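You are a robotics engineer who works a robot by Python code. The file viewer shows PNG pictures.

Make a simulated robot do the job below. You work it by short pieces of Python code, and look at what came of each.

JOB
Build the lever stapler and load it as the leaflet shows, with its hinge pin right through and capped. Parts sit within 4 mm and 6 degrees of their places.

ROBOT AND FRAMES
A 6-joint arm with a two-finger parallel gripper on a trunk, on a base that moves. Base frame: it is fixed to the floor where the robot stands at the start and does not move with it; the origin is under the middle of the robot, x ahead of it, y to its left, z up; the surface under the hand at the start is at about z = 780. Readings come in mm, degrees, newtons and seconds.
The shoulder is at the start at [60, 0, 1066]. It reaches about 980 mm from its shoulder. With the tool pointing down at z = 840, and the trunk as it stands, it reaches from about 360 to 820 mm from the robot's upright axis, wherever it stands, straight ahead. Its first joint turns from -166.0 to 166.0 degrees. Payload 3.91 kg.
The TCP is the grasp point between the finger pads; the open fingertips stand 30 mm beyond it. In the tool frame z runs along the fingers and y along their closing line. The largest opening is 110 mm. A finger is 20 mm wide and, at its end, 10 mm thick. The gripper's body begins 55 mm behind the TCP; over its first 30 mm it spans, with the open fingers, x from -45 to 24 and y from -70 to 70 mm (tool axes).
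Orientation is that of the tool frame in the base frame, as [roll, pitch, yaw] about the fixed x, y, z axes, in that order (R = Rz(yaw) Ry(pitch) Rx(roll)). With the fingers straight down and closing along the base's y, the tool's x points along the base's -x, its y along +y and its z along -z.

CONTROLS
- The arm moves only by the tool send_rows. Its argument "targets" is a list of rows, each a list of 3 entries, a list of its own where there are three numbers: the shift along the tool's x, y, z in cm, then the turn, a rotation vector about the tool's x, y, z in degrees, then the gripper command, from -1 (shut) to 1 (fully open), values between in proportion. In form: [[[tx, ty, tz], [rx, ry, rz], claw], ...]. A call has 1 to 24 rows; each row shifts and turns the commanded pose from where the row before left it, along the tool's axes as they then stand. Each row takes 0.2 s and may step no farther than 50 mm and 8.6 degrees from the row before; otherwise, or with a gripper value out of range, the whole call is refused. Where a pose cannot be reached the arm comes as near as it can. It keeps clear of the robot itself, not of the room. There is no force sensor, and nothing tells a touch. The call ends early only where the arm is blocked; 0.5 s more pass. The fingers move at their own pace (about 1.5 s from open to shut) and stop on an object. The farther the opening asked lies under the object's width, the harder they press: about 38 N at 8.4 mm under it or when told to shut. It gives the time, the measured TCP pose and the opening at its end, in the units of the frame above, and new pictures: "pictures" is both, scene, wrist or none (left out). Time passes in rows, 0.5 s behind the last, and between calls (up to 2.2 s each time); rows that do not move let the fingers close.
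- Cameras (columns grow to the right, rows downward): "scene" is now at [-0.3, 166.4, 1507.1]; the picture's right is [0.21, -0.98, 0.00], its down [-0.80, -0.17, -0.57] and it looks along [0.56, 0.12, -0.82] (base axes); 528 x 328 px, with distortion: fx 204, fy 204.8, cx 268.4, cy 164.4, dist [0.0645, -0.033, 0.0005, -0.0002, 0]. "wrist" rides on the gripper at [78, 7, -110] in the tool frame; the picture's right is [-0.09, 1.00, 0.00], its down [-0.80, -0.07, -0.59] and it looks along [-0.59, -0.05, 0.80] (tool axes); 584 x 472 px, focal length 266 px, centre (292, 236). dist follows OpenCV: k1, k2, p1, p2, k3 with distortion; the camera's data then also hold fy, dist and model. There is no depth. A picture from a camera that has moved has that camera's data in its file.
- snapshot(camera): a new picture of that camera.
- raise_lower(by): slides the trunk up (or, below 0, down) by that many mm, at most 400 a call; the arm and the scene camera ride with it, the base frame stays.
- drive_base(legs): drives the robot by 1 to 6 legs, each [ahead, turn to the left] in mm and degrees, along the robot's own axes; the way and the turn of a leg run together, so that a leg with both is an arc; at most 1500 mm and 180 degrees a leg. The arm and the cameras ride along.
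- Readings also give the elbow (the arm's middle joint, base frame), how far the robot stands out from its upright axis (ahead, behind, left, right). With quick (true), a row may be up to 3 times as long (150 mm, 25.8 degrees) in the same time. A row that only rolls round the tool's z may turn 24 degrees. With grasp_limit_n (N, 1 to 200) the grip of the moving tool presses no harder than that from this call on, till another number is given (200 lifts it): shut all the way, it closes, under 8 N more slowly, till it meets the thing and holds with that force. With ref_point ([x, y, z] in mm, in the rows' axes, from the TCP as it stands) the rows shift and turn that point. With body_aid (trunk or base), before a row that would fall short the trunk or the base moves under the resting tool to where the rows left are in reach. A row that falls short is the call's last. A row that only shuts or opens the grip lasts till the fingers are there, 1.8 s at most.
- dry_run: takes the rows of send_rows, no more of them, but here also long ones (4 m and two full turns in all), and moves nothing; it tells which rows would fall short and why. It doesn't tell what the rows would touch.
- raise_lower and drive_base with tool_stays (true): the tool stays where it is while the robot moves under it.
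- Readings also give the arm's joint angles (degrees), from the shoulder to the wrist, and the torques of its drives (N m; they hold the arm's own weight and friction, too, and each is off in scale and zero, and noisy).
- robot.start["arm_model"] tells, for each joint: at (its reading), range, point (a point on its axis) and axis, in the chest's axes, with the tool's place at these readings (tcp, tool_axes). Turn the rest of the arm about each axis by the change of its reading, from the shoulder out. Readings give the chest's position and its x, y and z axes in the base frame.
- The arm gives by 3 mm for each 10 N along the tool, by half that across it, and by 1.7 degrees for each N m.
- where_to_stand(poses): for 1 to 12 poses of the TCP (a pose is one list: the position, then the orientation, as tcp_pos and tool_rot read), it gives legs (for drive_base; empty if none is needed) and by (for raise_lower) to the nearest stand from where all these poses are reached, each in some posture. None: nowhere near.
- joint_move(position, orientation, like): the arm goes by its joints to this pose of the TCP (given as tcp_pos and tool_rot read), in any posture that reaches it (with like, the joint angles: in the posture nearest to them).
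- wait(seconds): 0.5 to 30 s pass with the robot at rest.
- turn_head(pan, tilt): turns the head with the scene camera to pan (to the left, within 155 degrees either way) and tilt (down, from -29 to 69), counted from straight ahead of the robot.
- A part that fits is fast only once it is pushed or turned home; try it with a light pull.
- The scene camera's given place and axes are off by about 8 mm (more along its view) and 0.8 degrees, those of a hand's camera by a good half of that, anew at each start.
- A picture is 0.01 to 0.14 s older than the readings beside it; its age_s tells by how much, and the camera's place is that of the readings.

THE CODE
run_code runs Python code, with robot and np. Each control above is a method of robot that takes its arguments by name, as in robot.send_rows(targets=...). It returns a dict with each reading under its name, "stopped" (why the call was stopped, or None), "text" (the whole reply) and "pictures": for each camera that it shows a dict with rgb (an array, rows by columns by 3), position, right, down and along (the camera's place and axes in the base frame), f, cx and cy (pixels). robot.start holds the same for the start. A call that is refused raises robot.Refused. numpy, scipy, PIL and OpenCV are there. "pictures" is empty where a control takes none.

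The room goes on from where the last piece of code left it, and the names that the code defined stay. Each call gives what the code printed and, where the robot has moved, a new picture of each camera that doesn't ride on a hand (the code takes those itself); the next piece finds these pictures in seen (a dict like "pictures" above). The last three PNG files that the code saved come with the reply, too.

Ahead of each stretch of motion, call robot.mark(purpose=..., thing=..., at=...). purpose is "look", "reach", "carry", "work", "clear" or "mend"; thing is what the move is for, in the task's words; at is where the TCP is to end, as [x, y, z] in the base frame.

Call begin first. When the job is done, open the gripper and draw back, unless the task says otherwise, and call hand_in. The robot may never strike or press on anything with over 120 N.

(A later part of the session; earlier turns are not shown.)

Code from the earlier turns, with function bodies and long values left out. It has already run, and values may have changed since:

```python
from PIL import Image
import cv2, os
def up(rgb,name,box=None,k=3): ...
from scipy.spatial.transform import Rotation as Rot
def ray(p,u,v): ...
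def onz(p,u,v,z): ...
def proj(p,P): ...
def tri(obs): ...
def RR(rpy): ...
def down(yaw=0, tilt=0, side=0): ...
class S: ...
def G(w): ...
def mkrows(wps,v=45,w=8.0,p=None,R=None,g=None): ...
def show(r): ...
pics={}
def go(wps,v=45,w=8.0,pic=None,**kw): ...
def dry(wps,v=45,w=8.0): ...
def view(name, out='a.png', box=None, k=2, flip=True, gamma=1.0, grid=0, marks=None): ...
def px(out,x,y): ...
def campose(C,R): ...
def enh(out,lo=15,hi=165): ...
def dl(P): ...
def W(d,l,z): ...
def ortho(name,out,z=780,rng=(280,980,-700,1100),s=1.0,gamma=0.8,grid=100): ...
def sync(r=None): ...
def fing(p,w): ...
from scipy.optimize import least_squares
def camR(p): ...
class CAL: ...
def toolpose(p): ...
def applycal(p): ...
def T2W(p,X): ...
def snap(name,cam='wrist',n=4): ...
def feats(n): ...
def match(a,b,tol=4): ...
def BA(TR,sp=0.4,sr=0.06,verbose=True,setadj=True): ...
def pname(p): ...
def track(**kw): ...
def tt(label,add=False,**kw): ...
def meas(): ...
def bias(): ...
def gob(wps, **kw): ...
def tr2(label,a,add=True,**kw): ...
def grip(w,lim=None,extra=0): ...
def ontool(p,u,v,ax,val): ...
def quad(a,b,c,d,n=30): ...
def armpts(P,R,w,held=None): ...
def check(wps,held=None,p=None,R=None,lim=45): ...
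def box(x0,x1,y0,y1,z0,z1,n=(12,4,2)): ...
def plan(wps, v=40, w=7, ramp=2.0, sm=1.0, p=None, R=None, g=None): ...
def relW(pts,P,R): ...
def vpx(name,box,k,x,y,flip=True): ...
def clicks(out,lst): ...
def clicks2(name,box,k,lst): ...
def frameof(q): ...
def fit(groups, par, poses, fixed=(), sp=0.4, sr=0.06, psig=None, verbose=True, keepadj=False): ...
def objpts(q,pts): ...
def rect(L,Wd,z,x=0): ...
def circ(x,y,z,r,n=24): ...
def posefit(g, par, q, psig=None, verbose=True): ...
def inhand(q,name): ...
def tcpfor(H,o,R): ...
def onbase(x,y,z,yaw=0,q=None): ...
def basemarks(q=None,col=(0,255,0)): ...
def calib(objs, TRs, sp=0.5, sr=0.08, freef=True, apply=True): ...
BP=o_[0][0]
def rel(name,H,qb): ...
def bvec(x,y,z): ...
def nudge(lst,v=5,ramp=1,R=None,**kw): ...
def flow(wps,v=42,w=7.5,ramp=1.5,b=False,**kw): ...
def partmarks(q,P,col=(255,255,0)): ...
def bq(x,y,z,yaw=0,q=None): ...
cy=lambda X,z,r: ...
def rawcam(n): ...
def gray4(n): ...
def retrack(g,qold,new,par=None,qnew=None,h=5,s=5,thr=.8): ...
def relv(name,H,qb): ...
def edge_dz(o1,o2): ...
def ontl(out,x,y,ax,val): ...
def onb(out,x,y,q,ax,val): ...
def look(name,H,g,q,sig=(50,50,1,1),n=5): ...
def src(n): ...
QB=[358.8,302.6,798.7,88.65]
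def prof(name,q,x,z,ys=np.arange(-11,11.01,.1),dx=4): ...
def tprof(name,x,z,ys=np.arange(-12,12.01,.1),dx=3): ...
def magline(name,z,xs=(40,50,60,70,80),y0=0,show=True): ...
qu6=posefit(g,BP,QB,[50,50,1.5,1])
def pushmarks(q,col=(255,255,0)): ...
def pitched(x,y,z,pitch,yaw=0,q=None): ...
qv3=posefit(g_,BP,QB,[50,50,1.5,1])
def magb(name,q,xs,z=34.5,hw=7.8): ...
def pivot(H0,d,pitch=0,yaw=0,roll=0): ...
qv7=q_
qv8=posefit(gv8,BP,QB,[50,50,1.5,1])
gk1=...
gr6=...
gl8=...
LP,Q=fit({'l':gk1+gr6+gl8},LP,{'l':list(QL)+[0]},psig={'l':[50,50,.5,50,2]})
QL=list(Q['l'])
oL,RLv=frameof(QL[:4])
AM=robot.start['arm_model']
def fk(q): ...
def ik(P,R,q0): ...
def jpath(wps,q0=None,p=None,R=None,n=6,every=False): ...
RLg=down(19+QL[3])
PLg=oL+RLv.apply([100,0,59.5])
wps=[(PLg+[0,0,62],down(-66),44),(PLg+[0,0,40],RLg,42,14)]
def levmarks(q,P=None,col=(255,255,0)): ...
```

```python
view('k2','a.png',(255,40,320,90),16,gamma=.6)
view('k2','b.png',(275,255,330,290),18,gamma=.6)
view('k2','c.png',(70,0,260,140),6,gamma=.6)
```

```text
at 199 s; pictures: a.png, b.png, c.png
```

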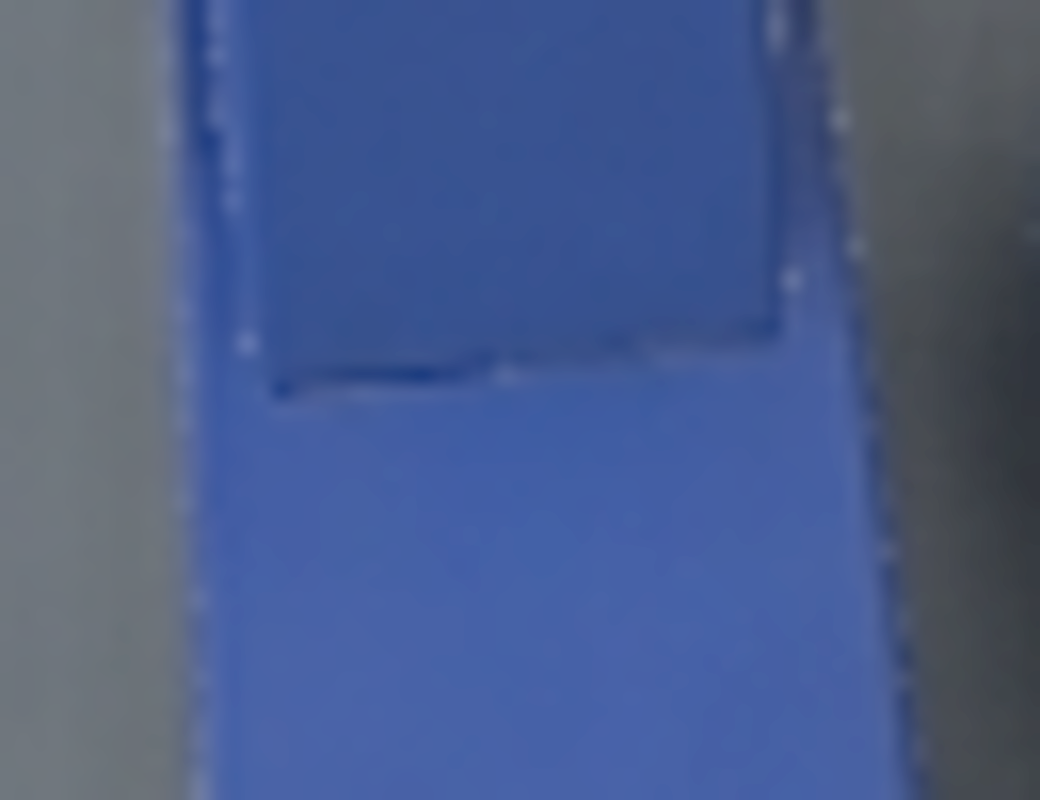

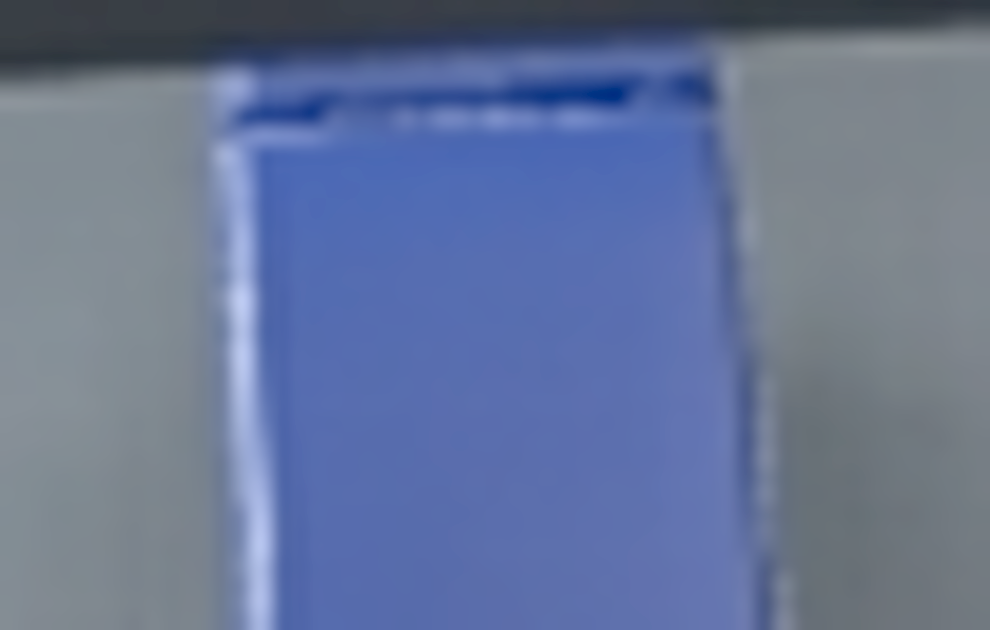

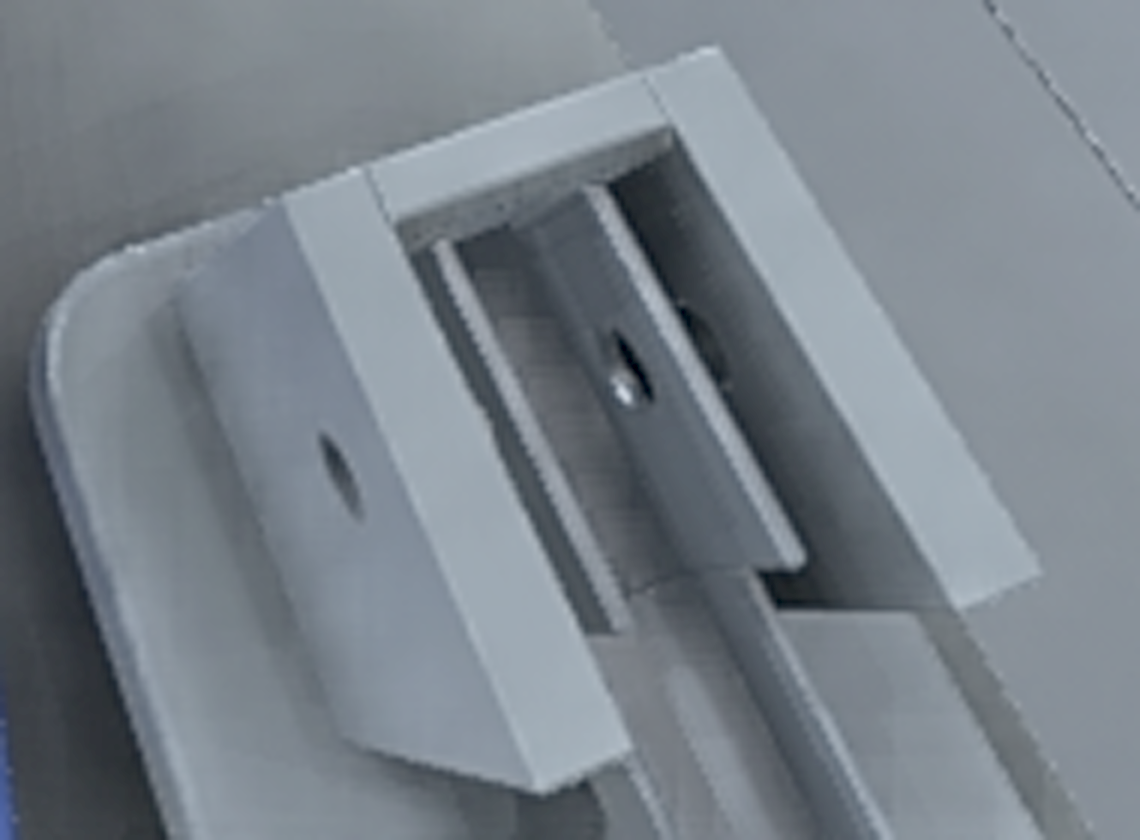

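```python
gk2=clicks('a.png',[('xr,wr,Ht',258,392),('xr,-wr,Ht',795,338)])+clicks('b.png',[('xj,wr,Hh',218,122),('xj,-wr,Hh',722,88)])
LP,Q=fit({'l':gk1+gr6+gl8+gk2},LP,{'l':QL},psig={'l':[50,50,.8,50,2]}); QL=list(Q['l'])
q=posefit(gk2,LP,QL,[50,50,.7,50,.2])
H=inhand(q,'k2'); print(H[0],(H[1]*Rot.from_euler('y',180,degrees=True)).as_euler('xyz',degrees=True))
gb=clicks('c.png',[('xb,-to,th',281,199),('xb,to,th',716,45),('xf,to,th',1043,573),('xf,ti,th',960,610),('xf,-ti,th',636,753),('xf,-to,th',538,795)])
qk2=posefit(gb,BP,QB,[50,50,1.5,2])
print('tower hole out',onb('c.png',341,475,qk2,1,-21.04),[onb('c.png',x,y,qk2,1,-21.04) for x,y in [(321,431),(361,520)]])
print('mag hole',[onb('c.png',x,y,qk2,1,6.5) for x,y in [(628,367),(613,327),(643,408)]])
print('mag ear top',[onb('c.png',x,y,qk2,1,7.3) for x,y in [(594,187),(797,565)]],[onb('c.png',x,y,qk2,1,-7.5) for x,y in [(440,243),(620,630)]])
print('tower hole in',[onb('c.png',x,y,qk2,1,13.3) for x,y in [(680,298),(728,390)]])
print('wall top',onb('c.png',752,572,qk2,1,7.8),'tower foot',onb('c.png',343,740,qk2,1,-21.04))
```

```text
{'x0': -12.72, 'x1': 14.8, 'Wd': 12.52, 'Ht': 22.55, 'hz': 6.83, 'xr': 26.66, 'wr': 10.16, 'xk': 155.08, 'xj': 165.09, 'Hh': 69.37, 'Hb': 58.97, 'xe': 221.69, 'xn': 219.46, 'xs0': 179.24, 'xp': 192.48, 'Hp': 76.67}
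l [424.72, 307.82, 779.12, -103.04, -0.42]
   k1 [-0.41, 0.52, -0.39] [0.03, 0.02, 0.01]
   k2 [0.17, 0.69, 0.33] [0.02, 0.0, 0.0]
   r6 [-0.17, -0.43, 0.23] [-0.03, -0.01, -0.02]
   v8 [0.41, -0.77, 0.09] [-0.03, -0.03, -0.01]
rms 0.36 big []
pose [424.58, 306.95, 778.57, -103.14, -0.33] rms 0.43 [('xj,wr,Hh', [-0.9, 0.5])]
[ 98.   -0.6 100.6] [ 0.1 -0.3 -0.4]
pose [359.64, 299.35, 798.4, 88.79] rms 0.31 []
tower hole out [-0.4, -21.04, 33.72] [[-3.69, -21.04, 33.28], [2.84, -21.04, 34.03]]
mag hole [[-0.17, 6.5, 33.56], [-3.21, 6.5, 34.66], [2.89, 6.5, 32.38]]
mag ear top [[-13.04, 7.3, 42.79], [14.71, 7.3, 42.25]] [[-13.07, -7.5, 42.31], [14.38, -7.5, 40.87]]
tower hole in [[-3.43, 13.3, 34.9], [3.76, 13.3, 34.4]]
wall top [15.25, 7.8, 33.46] tower foot [19.55, -21.04, -0.77]
at 199 s; pictures: none, as the robot has not moved
```

```python
p=S.p+S.R.apply([-2,-0.5,0])+[0,0,-41]
Rn=Rot.from_euler('z',0.2,degrees=True)*S.R
r=flow([(p,Rn,32,14)],ramp=1.5)
r=grip(0,60)
snap('k3',n=5)
view('k3','a.png',(200,0,380,290),4,gamma=.7)
view('k3','b.png',(245,50,325,110),13,gamma=.6)
```

```text
rows 5 t 201.2 at [400.4 207.3 841.2] miss [ 0.1 -1.6  2.5] [-0.2 -0.1 -0.3] lag [ 0.1 -1.6  2.5] w 32.2 
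   q [28.2, 41.2, 0.0, 128.5, -0.1, 10.5, 159.9] tq [0.77, -18.04, 0.43, -3.41, -0.22, -0.07, 0.03]
t 201.7 tcp [311.6 326.8 840.9] rot [-179.9, 0.1, 95.7] w 21.3 stopped None
   err [ 1.  -1.   2.3] [-0.1  0.1 -0.1] q [28.2, 41.2, 0.0, 128.4, 0.0, 10.5, 159.8] tq [0.91, -18.51, 0.5, -3.05, -0.13, -0.02, -0.03]
at 202 s; pictures: scene, a.png, b.png
```

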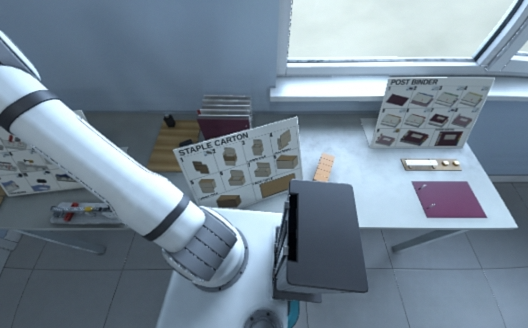

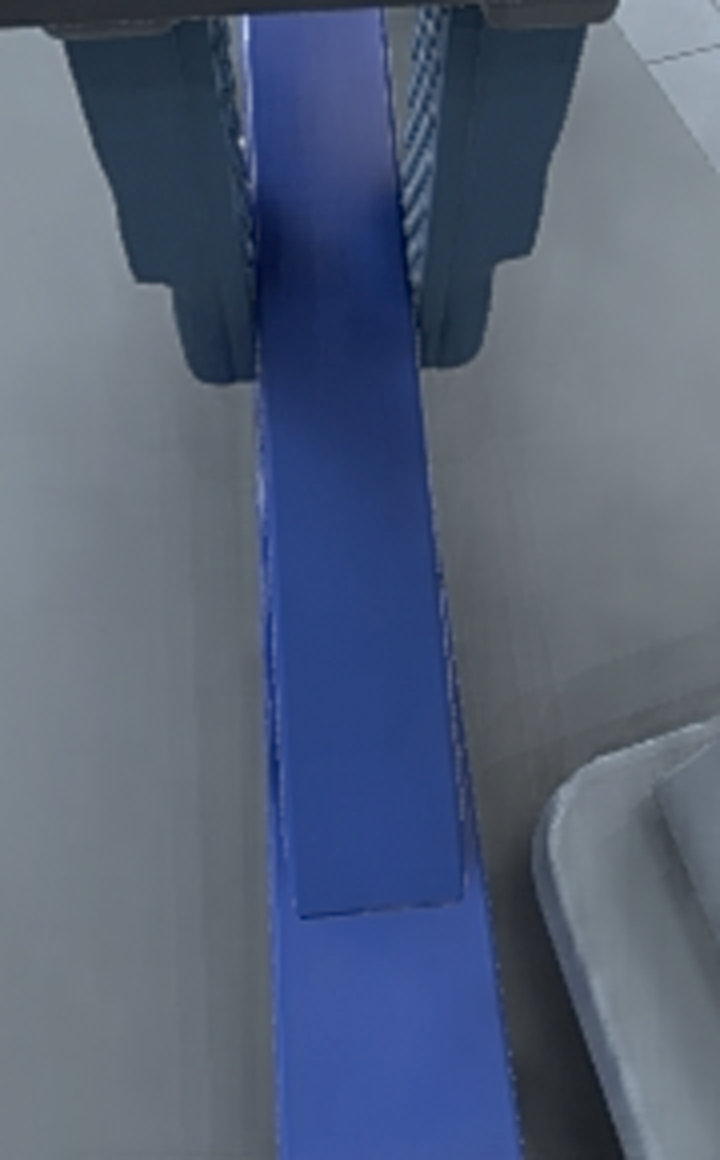

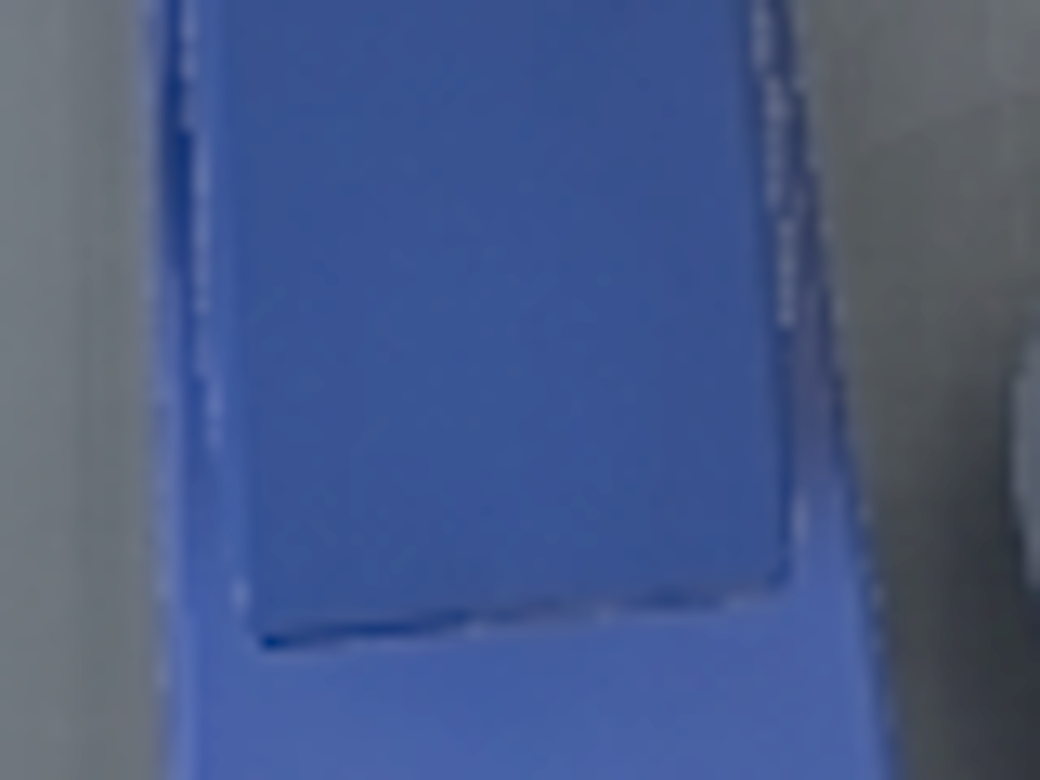

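```python
gk3=clicks('b.png',[('xr,wr,Ht',250,643),('xr,-wr,Ht',800,586)])
tq0=np.array(S.last['joint torques'])
robot.mark(purpose='carry',thing='lever',at=onbase(101,0,88)[0].tolist())
r=flow([(S.p+[0,0,30],None)],v=14,ramp=2)
snap('k4',n=5)
view('k4','a.png',(200,0,380,290),4,gamma=.7)
view('k4','b.png',(245,50,325,110),13,gamma=.6)
```

```text
rows 5 t 203.2 at [403.  209.1 870.1] miss [2.6 0.3 1.5] None lag [2.6 0.3 1.5] w 21.2 
   q [28.3, 36.7, 0.0, 128.8, 0.0, 14.6, 159.7] tq [1.09, -18.33, 0.51, -4.14, -0.21, -0.06, -0.05]
at 203 s; pictures: scene, a.png, b.png
```

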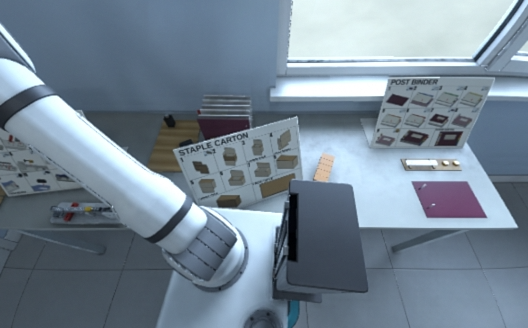

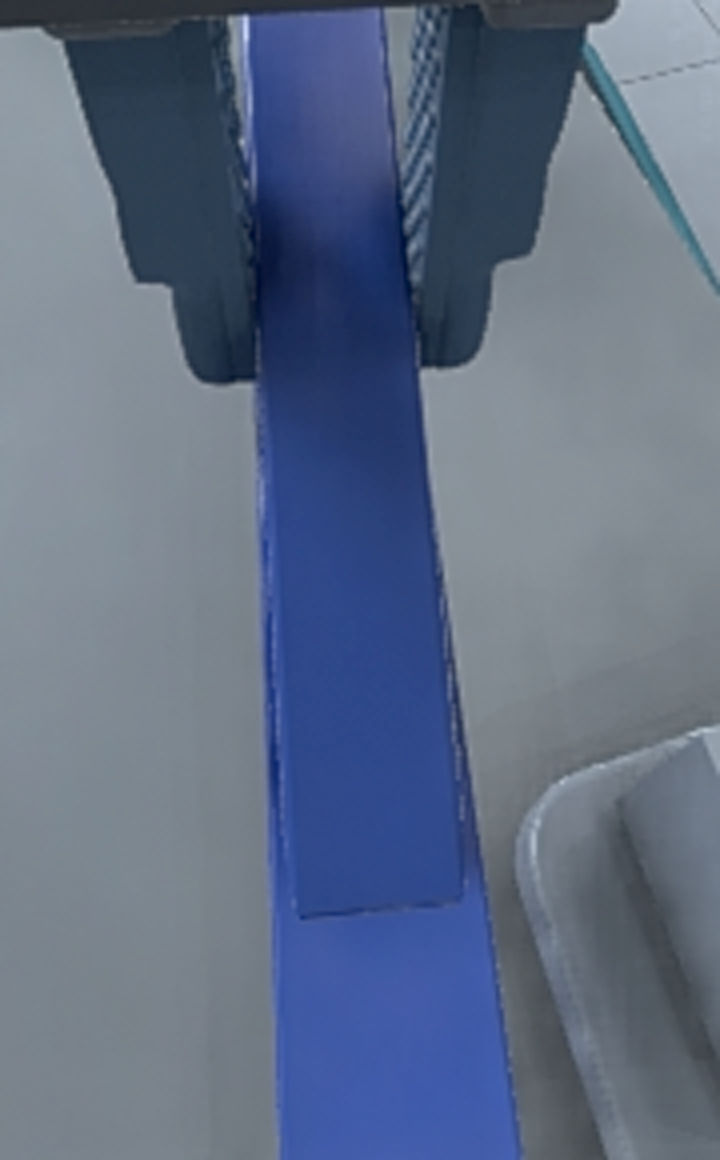

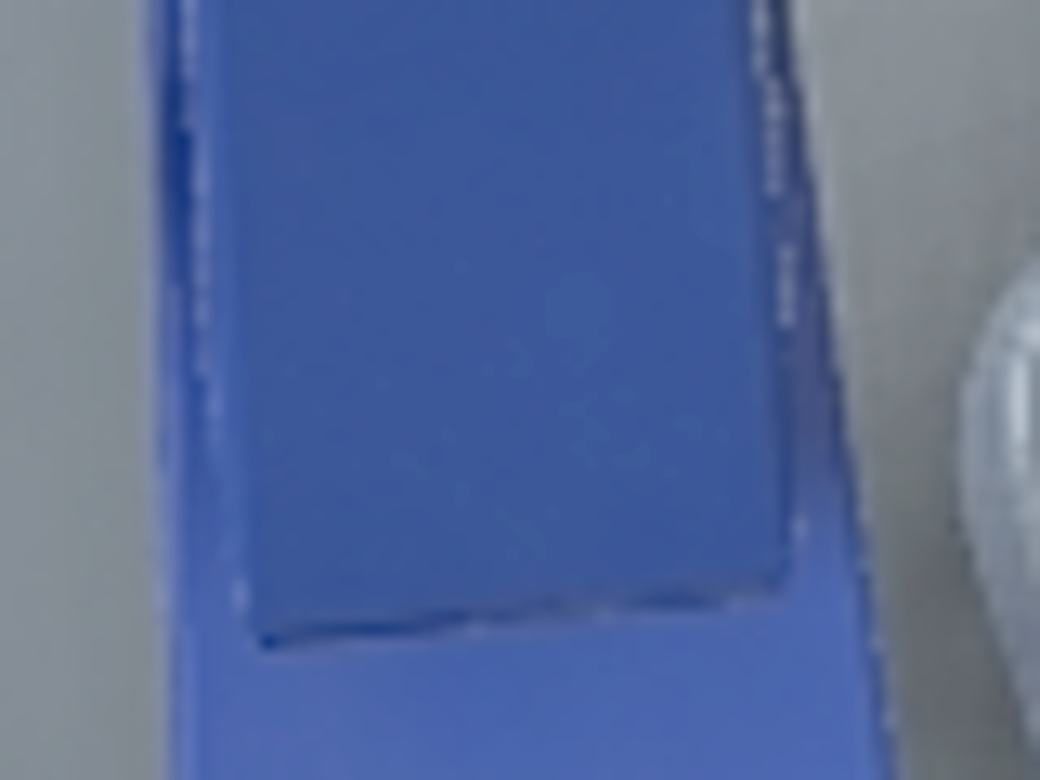

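```python
q=posefit(gk3,LP,QL,[50,50,1.5,.2,.01])
H=inhand(q,'k3'); print(H[0],(H[1]*Rot.from_euler('y',180,degrees=True)).as_euler('xyz',degrees=True))
def cprof(name,pts_fn,ys,chan):
    p=rawcam(name); im=p['rgb'].astype(np.float32); I=chan(im)
    uv=proj(p,pts_fn(ys)).astype(np.float32); return cv2.remap(I,uv[:,0][None],uv[:,1][None],cv2.INTER_CUBIC)[0]
def edge_y(name,o,R,x,z,y0,chan,sgn,half=2.5,dx=3,slope=0):
    ys=np.arange(y0-half,y0+half+.01,.05); v=np.mean([cprof(name,lambda ys:o+R.apply([[xx,y,z+slope*(xx-x)] for y in ys]),ys,chan) for xx in np.arange(x-dx,x+dx+.1,.5)],0)
    d=sgn*np.gradient(cv2.GaussianBlur(v[None],(0,0),4)[0]); d[:6]=0; d[-6:]=0; j=d.argmax(); w=np.clip(d-d[j]*.5,0,None); w[np.abs(ys-ys[j])>1]=0
    return (ys*w).sum()/w.sum()
red=lambda im: im[...,0]
def levedges(name,H):
    t,Rt=toolpose(pics[name]); o=t+Rt.apply(H[0]); R=Rt*H[1]; out=[]
    sl=(LP['Hh']-LP['Ht'])/(LP['xk']-LP['xr'])
    for x in (8,14,20,26,40,50):
        a=edge_y(name,o,R,x,LP['Ht']-.5,12.6,red,1); b=edge_y(name,o,R,x,LP['Ht']-.5,-12.6,red,-1); out.append((x,(a+b)/2,(a-b)/2))
    for x in (80,88,125,132,139):
        z=LP['Ht']+sl*(x-LP['xr'])-.5
        a=edge_y(name,o,R,x,z,10.7,red,1,slope=sl,half=1.5); b=edge_y(name,o,R,x,z,-10.7,red,-1,slope=sl,half=1.5); out.append((x,(a+b)/2,(a-b)/2))
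    print(np.round(out,2).tolist()); return np.array(out)
HL=(np.array([H[0][0],0,H[0][2]]),Rot.from_euler('y',180,degrees=True)*Rot.from_euler('y',QL[4],degrees=True))
e=levedges('k4',HL); e=levedges('k3',HL)
oo=toolpose(pics['k2']); e=levedges('k2',inhand(posefit(gk2,LP,QL,[50,50,.7,50,.2]),'k2'))
```

```text
pose [423.56, 306.86, 778.92, -103.05, -0.42] rms 0.05 []
[102.3  -0.7  61.7] [ 0.1 -0.2 -0.4]
[[8.0, -0.42, 12.96], [14.0, -0.35, 12.98], [20.0, -0.38, 12.91], [26.0, -0.31, 12.96], [40.0, -0.3, 12.86], [50.0, -0.23, 12.86], [80.0, 0.39, 11.26], [88.0, -0.09, 10.58], [125.0, -0.44, 10.22], [132.0, -0.35, 10.28], [139.0, -0.41, 10.17]]
[[8.0, -1.06, 13.25], [14.0, -0.54, 12.9], [20.0, -0.68, 12.74], [26.0, 0.71, 11.31], [40.0, -0.35, 12.84], [50.0, 0.33, 11.98], [80.0, 0.22, 11.01], [88.0, -0.05, 10.61], [125.0, -0.41, 10.19], [132.0, -0.34, 10.25], [139.0, -0.4, 10.15]]
pose [424.58, 306.95, 778.57, -103.14, -0.33] rms 0.43 [('xj,wr,Hh', [-0.9, 0.5])]
[[8.0, -0.68, 13.15], [14.0, -0.28, 12.95], [20.0, -0.11, 13.0], [26.0, -0.23, 12.83], [40.0, -0.02, 12.63], [50.0, -0.07, 12.66], [80.0, 0.2, 10.85], [88.0, 0.26, 10.73], [125.0, -0.35, 10.2], [132.0, -0.37, 10.1], [139.0, -0.33, 10.19]]
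at 203 s; pictures: none, as the robot has not moved
```

```python
def unwarp(name,o,R,xs,ys,zf,out,gamma=.7,lines=()):
    p=rawcam(name); X,Y=np.meshgrid(xs,ys,indexing='ij'); Z=zf(X) if callable(zf) else np.full_like(X,zf)
    uv=proj(p,o+R.apply(np.c_[X.ravel(),Y.ravel(),Z.ravel()])).astype(np.float32)
    im=cv2.remap(p['rgb'],uv[:,0].reshape(X.shape),uv[:,1].reshape(X.shape),cv2.INTER_CUBIC); im=(255*(im/255.)**gamma).astype(np.uint8)
    for y in lines:
        j=int(round(np.interp(-y,-ys,np.arange(len(ys))))); im[::6,j]=(255,255,0)
    for i,x in enumerate(xs):
        if i and int(x//10)!=int(xs[i-1]//10): cv2.putText(im,str(int(round(x))),(2,i+4),0,.45,(255,255,0),1)
    Image.fromarray(im).save(out); return im
t,Rt=toolpose(pics['k4']); o=t+Rt.apply(HL[0]); R=Rt*HL[1]
sl=(LP['Hh']-LP['Ht'])/(LP['xk']-LP['xr'])
im=unwarp('k4',o,R,np.arange(145,26,-.125),np.arange(16,-16,-.03),lambda X:LP['Ht']+sl*(X-LP['xr']),'a.png',lines=(10.75,-10.75))
im=unwarp('k4',o,R,np.arange(100,2,-.125),np.arange(16,-16,-.03),LP['Ht'],'b.png',lines=(13,-13))
```

```text
at 203 s; pictures: a.png, b.png
```

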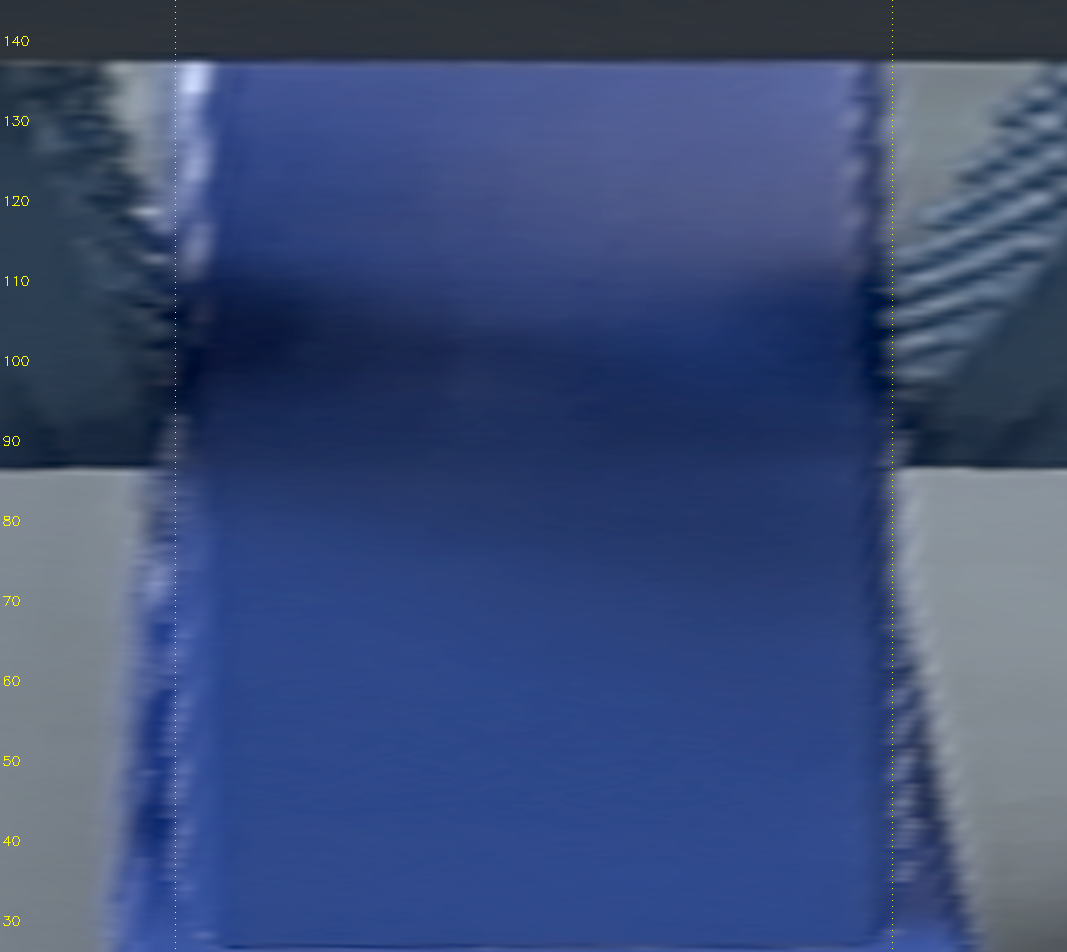

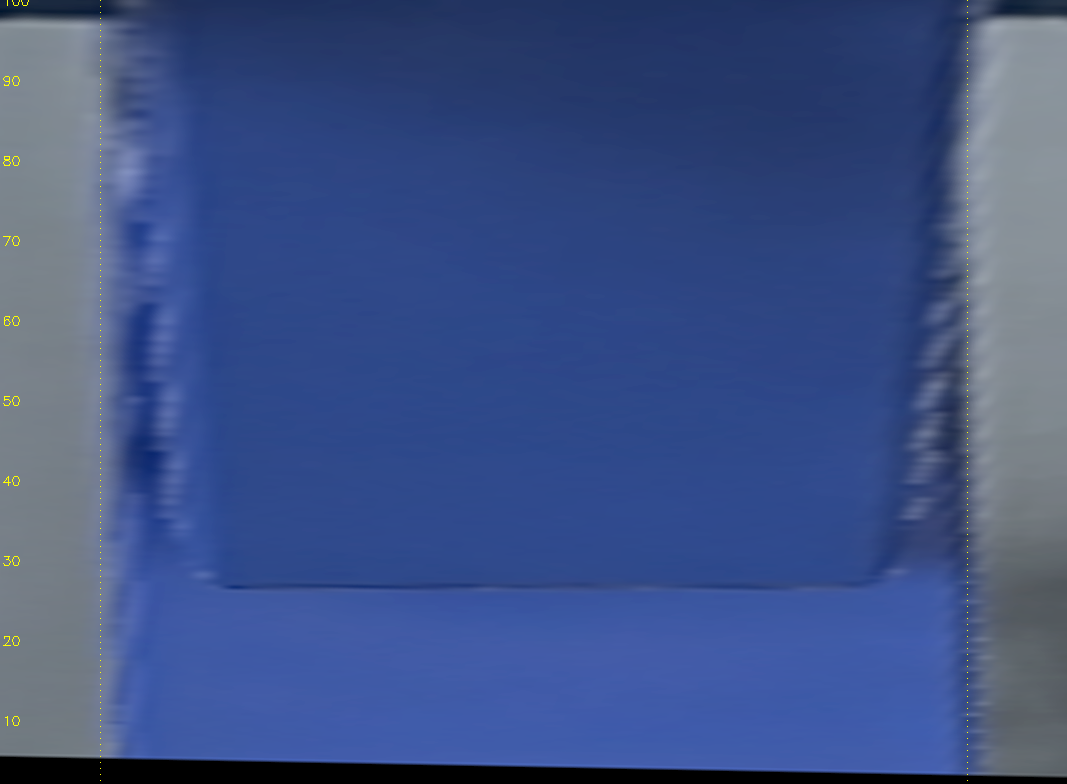

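```python
HL=(np.array([H[0][0],-0.5,H[0][2]]),Rot.from_euler('y',180,degrees=True)*Rot.from_euler('z',0.25,degrees=True)*Rot.from_euler('y',QL[4],degrees=True))
e=levedges('k4',HL)
o,R=frameof(qv8)
im=unwarp('v8',o,R,np.arange(205,-20,-.25),np.arange(16,-16,-.03),34,'a.png',lines=(8.3,-8.3,0))
im=unwarp('v8',o,R,np.arange(235,-40,-.3),np.arange(45,-45,-.08),0,'b.png',lines=(38,-38,0))
```

```text
[[8.0, 0.05, 12.96], [14.0, 0.08, 12.99], [20.0, 0.03, 12.91], [26.0, 0.08, 12.96], [40.0, 0.03, 12.86], [50.0, 0.05, 12.85], [80.0, 0.51, 11.22], [88.0, 0.02, 10.57], [125.0, -0.48, 10.23], [132.0, -0.43, 10.28], [139.0, -0.5, 10.19]]
at 203 s; pictures: a.png, b.png
```

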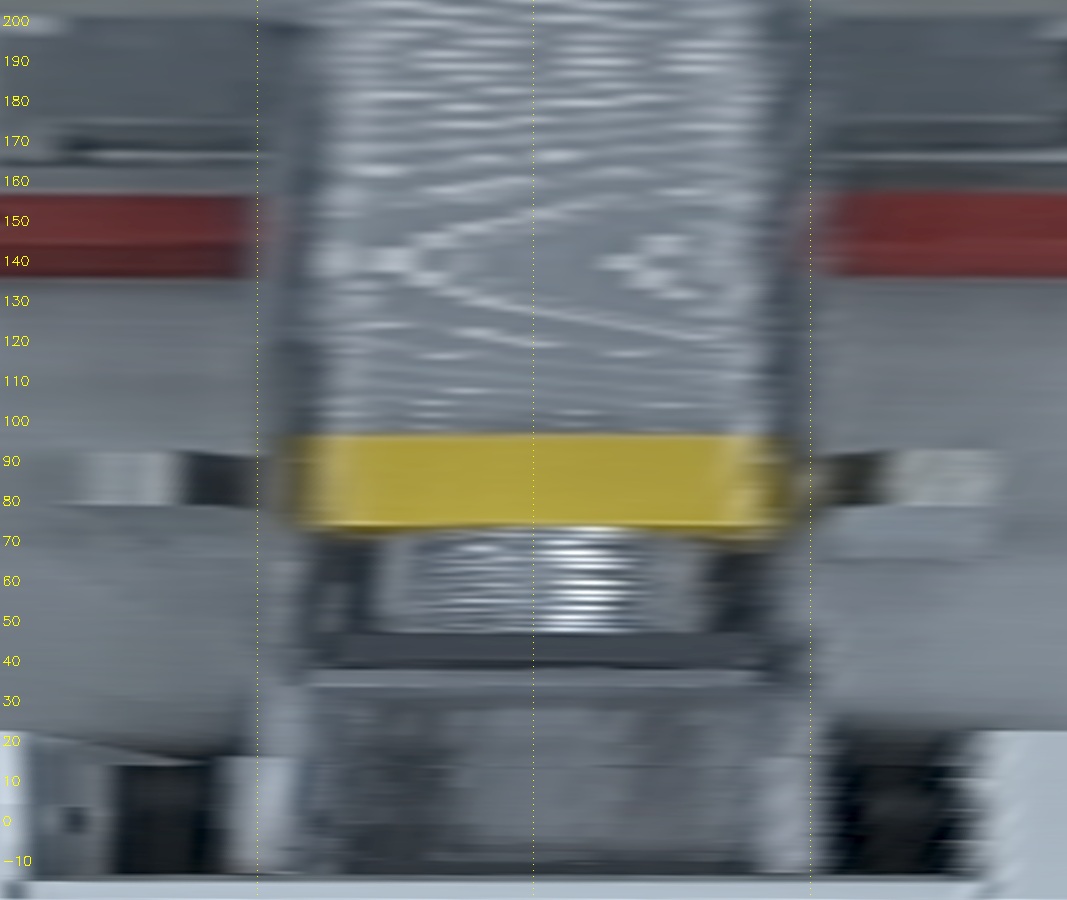

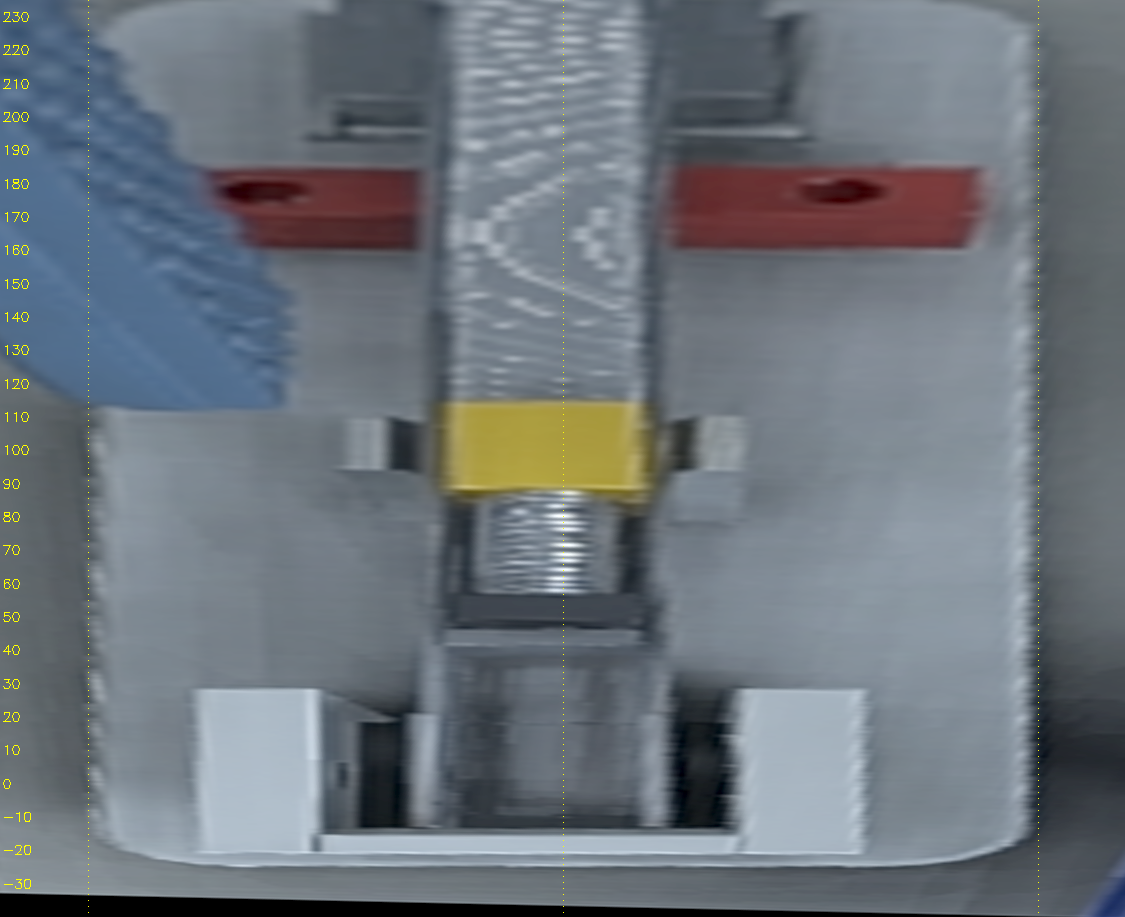

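```python
LB=np.array([[x,y,z] for x in np.linspace(-13,221,14) for y in (-13,13) for z in (0,22,22+max(0,min(55,(x-26)*.37)))])
heldL=HL[0]+HL[1].apply(LB)
Pt,Rt=tcpfor(HL,*onbase(-0.5,1.2,54))
print(dl(Pt),Rt.as_euler('xyz',degrees=True))
wps=[(W(400,212,935),None),(W(392,250,955),down(-30)),(W(378,315,955),down(40)),(Pt+[0,0,30]+bvec(-10,-3,0),down(103)),(Pt,Rt,None,12)]
check(wps,held=heldL,lim=80); jpath(wps)
```

```text
[360.  404.9 913.7] [-180.    -0.4  -72.6]
clear: {('held', 'leaf1'): (57, np.float64(3.1)), ('held', 'leaf2'): (76, np.float64(0.4))} L 397 556
[28, 27, 0, 130, 0, 23, 160] 0.0
[24, 27, 0, 124, 0, 29, 110] 0.0
[19, 31, 0, 115, 0, 34, 45] 0.0
[14, 39, 0, 101, 0, 39, -13] 0.0
[13, 43, 0, 99, 0, 38, -17] 0.0
at 203 s; pictures: none, as the robot has not moved
```

```python
r=flow(wps,v=25,w=7.5,ramp=2)
snap('k5',n=5)
view('k5','a.png',(180,0,400,290),4,gamma=.7,marks=basemarks(QB))
view('k5','b.png',(245,50,325,110),13,gamma=.6)
view('k5','c.png',(215,0,345,80),8,gamma=.8)
```

```text
rows 33 t 210.5 at [361.5 405.4 915.8] miss [1.6 0.5 2.2] [ 0.2  0.2 -0.5] lag [1.6 0.5 2.2] w 21.2 
   q [13.6, 43.3, 0.0, 99.2, 0.0, 37.8, -16.9] tq [1.04, -24.38, 0.44, -6.78, -0.16, -0.09, 0.03]
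at 211 s; pictures: scene, a.png, b.png, c.png
```

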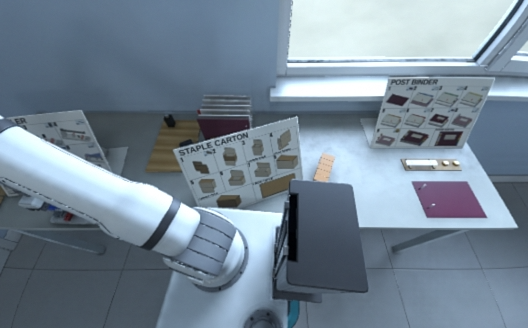

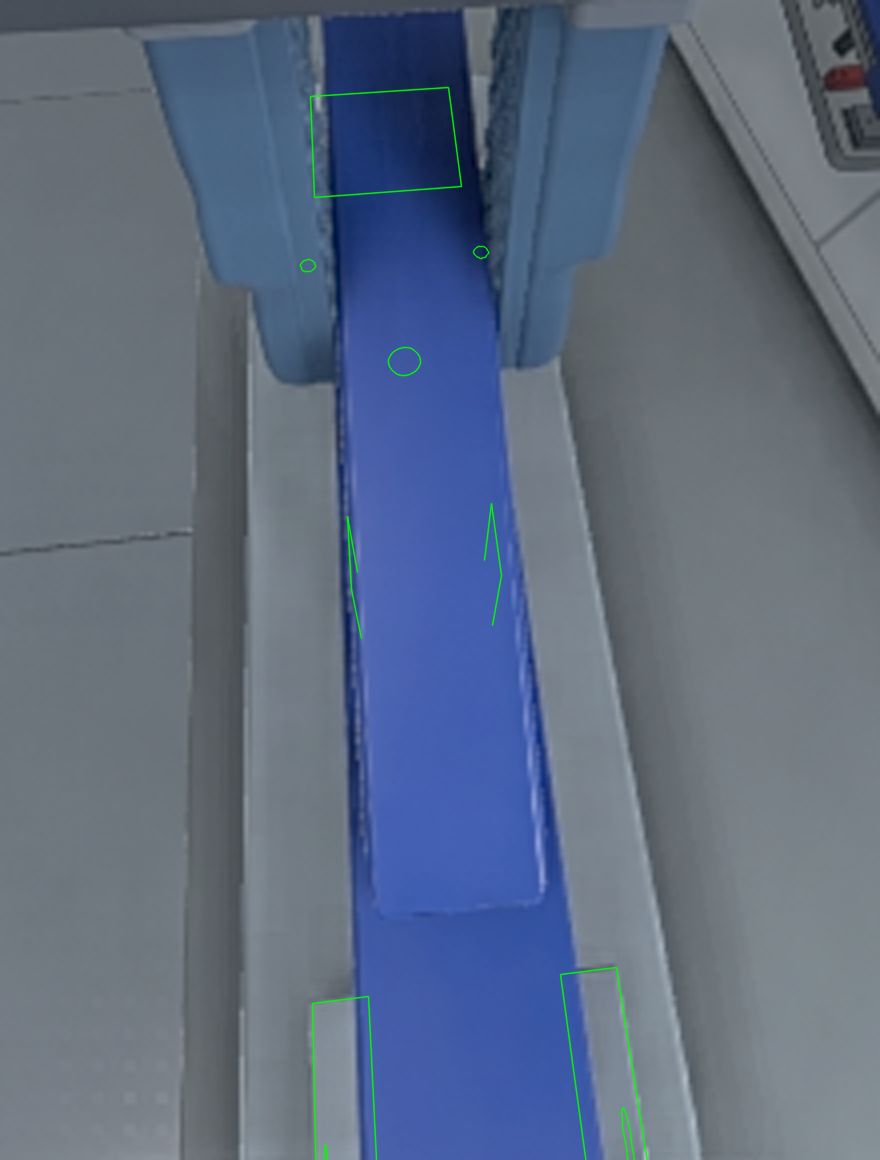

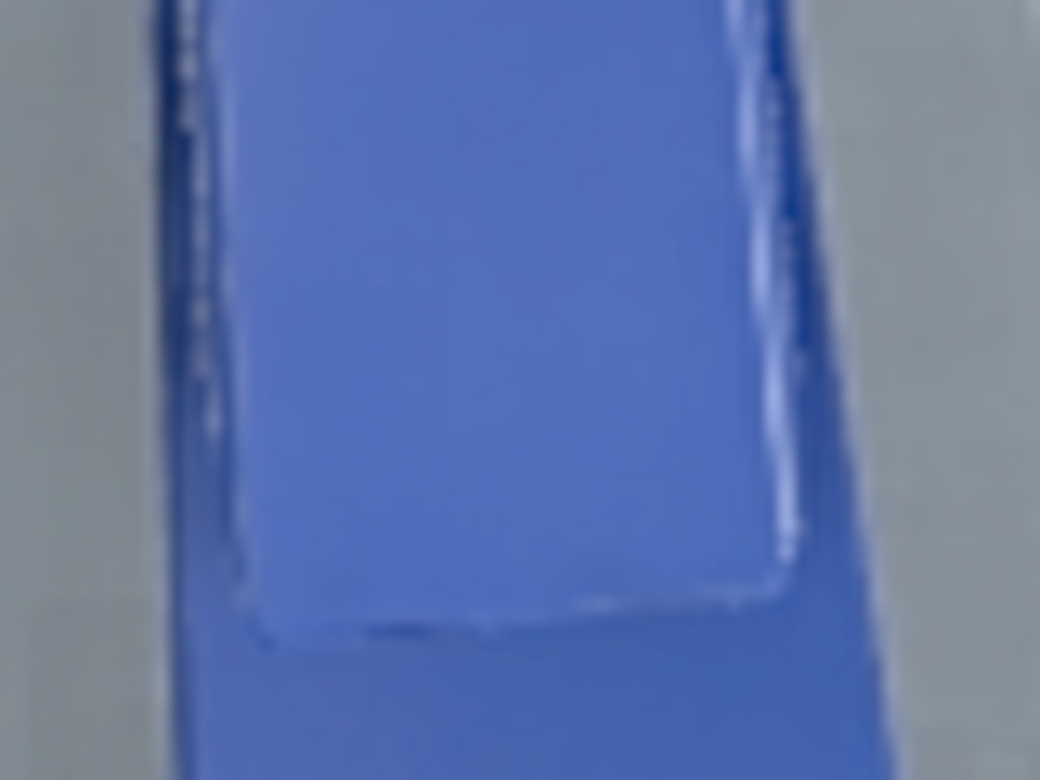

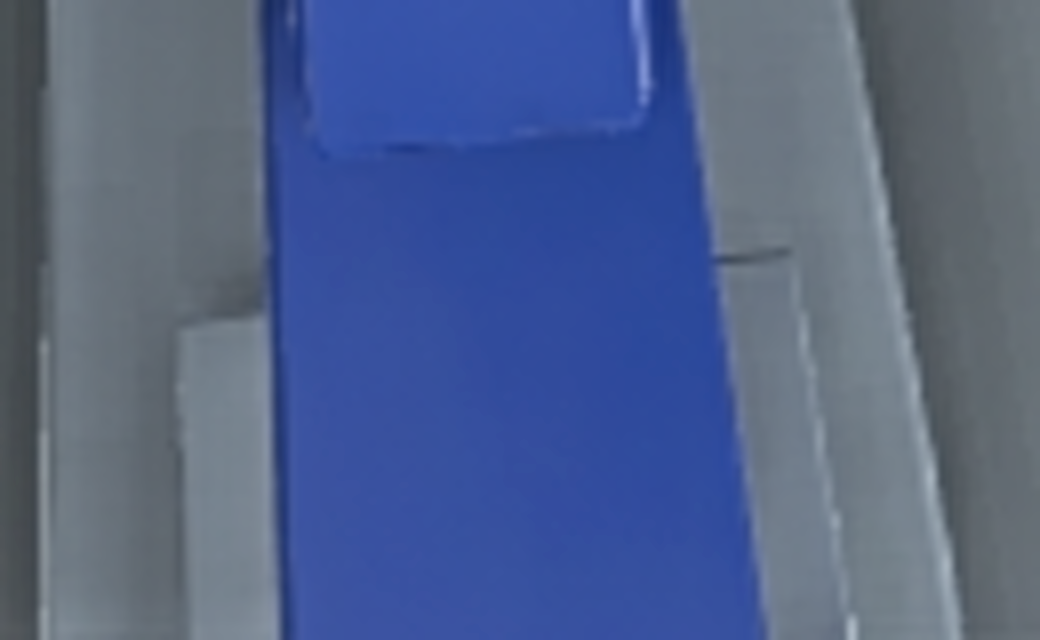

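```python
def bprof(name,q,x,z,ys,dx=5):
    o,R=frameof(q); g=lambda im: im.mean(2)
    return np.mean([cprof(name,lambda ys:o+R.apply([[xx,y,z] for y in ys]),ys,g) for xx in np.arange(x-dx,x+dx+.1,.5)],0)
def plateedge(name,q,xs,show=None):
    out=[]; im=np.zeros((600,1200,3),np.uint8)+255
    for i,x in enumerate(xs):
        r_=[x]
        for s in (1,-1):
            ys=s*np.arange(34,41.01,.05); v=bprof(name,q,x,0,ys); d=-np.gradient(cv2.GaussianBlur(v[None],(0,0),4)[0]); d[:8]=0; d[-8:]=0; j=d.argmax(); w=np.clip(d-d[j]*.5,0,None); w[np.abs(ys-ys[j])>1]=0; r_.append((ys*w).sum()/w.sum())
            cv2.polylines(im,[np.c_[(300 if s>0 else 900)-(ys-s*37.5)*80,590-v*3-i*12].astype(np.int32)],False,[(255,0,0),(0,160,0),(0,0,255),(200,0,200),(0,0,0),(0,160,160)][i%6],1,cv2.LINE_AA)
        out.append(r_)
    if show: Image.fromarray(im).save(show)
    out=np.array(out); c=(out[:,1]+out[:,2])/2; a=np.polyfit(out[:,0],c,1)
    print(name,'centre',np.round(c,2).tolist(),'half',np.round((out[:,1]-out[:,2])/2,2).tolist(),'y0 %.2f yaw %.3f'%(a[1],np.degrees(a[0]))); return a,np.mean(out[:,1]-out[:,2])/2
xs=[10,30,50,70,90,105]
plateedge('u6',qu6,xs,'a.png'); plateedge('v8',qv8,xs); plateedge('v7',qv7,[10,30,50,70]); plateedge('v3',qv3,[10,30,50,70])
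view('k5','c.png',(215,0,345,80),8,gamma=.8)
gk5=clicks('c.png',[('xf,to,th',178,326),('xf,-to,th',794,252)])
qk5=posefit(gk5,BP,QB,[50,50,1,.1])
plateedge('k5',qk5,xs,'b.png'); relv('k5',HL,qk5); e=levedges('k5',HL)
```

```text
u6 centre [0.11, 0.07, 0.14, 0.05, -0.01, -0.02] half [37.45, 37.42, 37.37, 37.34, 37.29, 37.34] y0 0.14 yaw -0.082
v8 centre [0.08, 0.21, 0.27, -0.15, -0.15, 0.14] half [37.38, 37.52, 37.52, 37.11, 37.15, 37.51] y0 0.18 yaw -0.110
v7 centre [0.09, 0.2, 0.28, 0.37] half [37.16, 37.16, 37.09, 37.15] y0 0.05 yaw 0.268
v3 centre [0.18, -0.25, 0.19, -0.28] half [37.33, 36.86, 37.23, 36.77] y0 0.15 yaw -0.276
pose [358.69, 302.7, 799.46, 88.66] rms 0.27 []
k5 centre [0.28, -0.11, 0.06, 0.13, -0.32, -0.27] half [37.36, 37.07, 37.27, 37.39, 37.04, 37.16] y0 0.25 yaw -0.280
part in base frame [0.19, 0.63, 55.01] [0.21, -0.21, -0.51]
[[8.0, 0.06, 12.97], [14.0, 0.09, 12.95], [20.0, 0.06, 12.9], [26.0, 0.08, 12.91], [40.0, 0.09, 12.85], [50.0, 0.08, 12.85], [80.0, 0.52, 11.27], [88.0, 0.54, 11.23], [125.0, 0.18, 10.82], [132.0, 0.03, 10.62], [139.0, 0.16, 10.7]]
at 211 s; pictures: a.png, c.png, b.png
```

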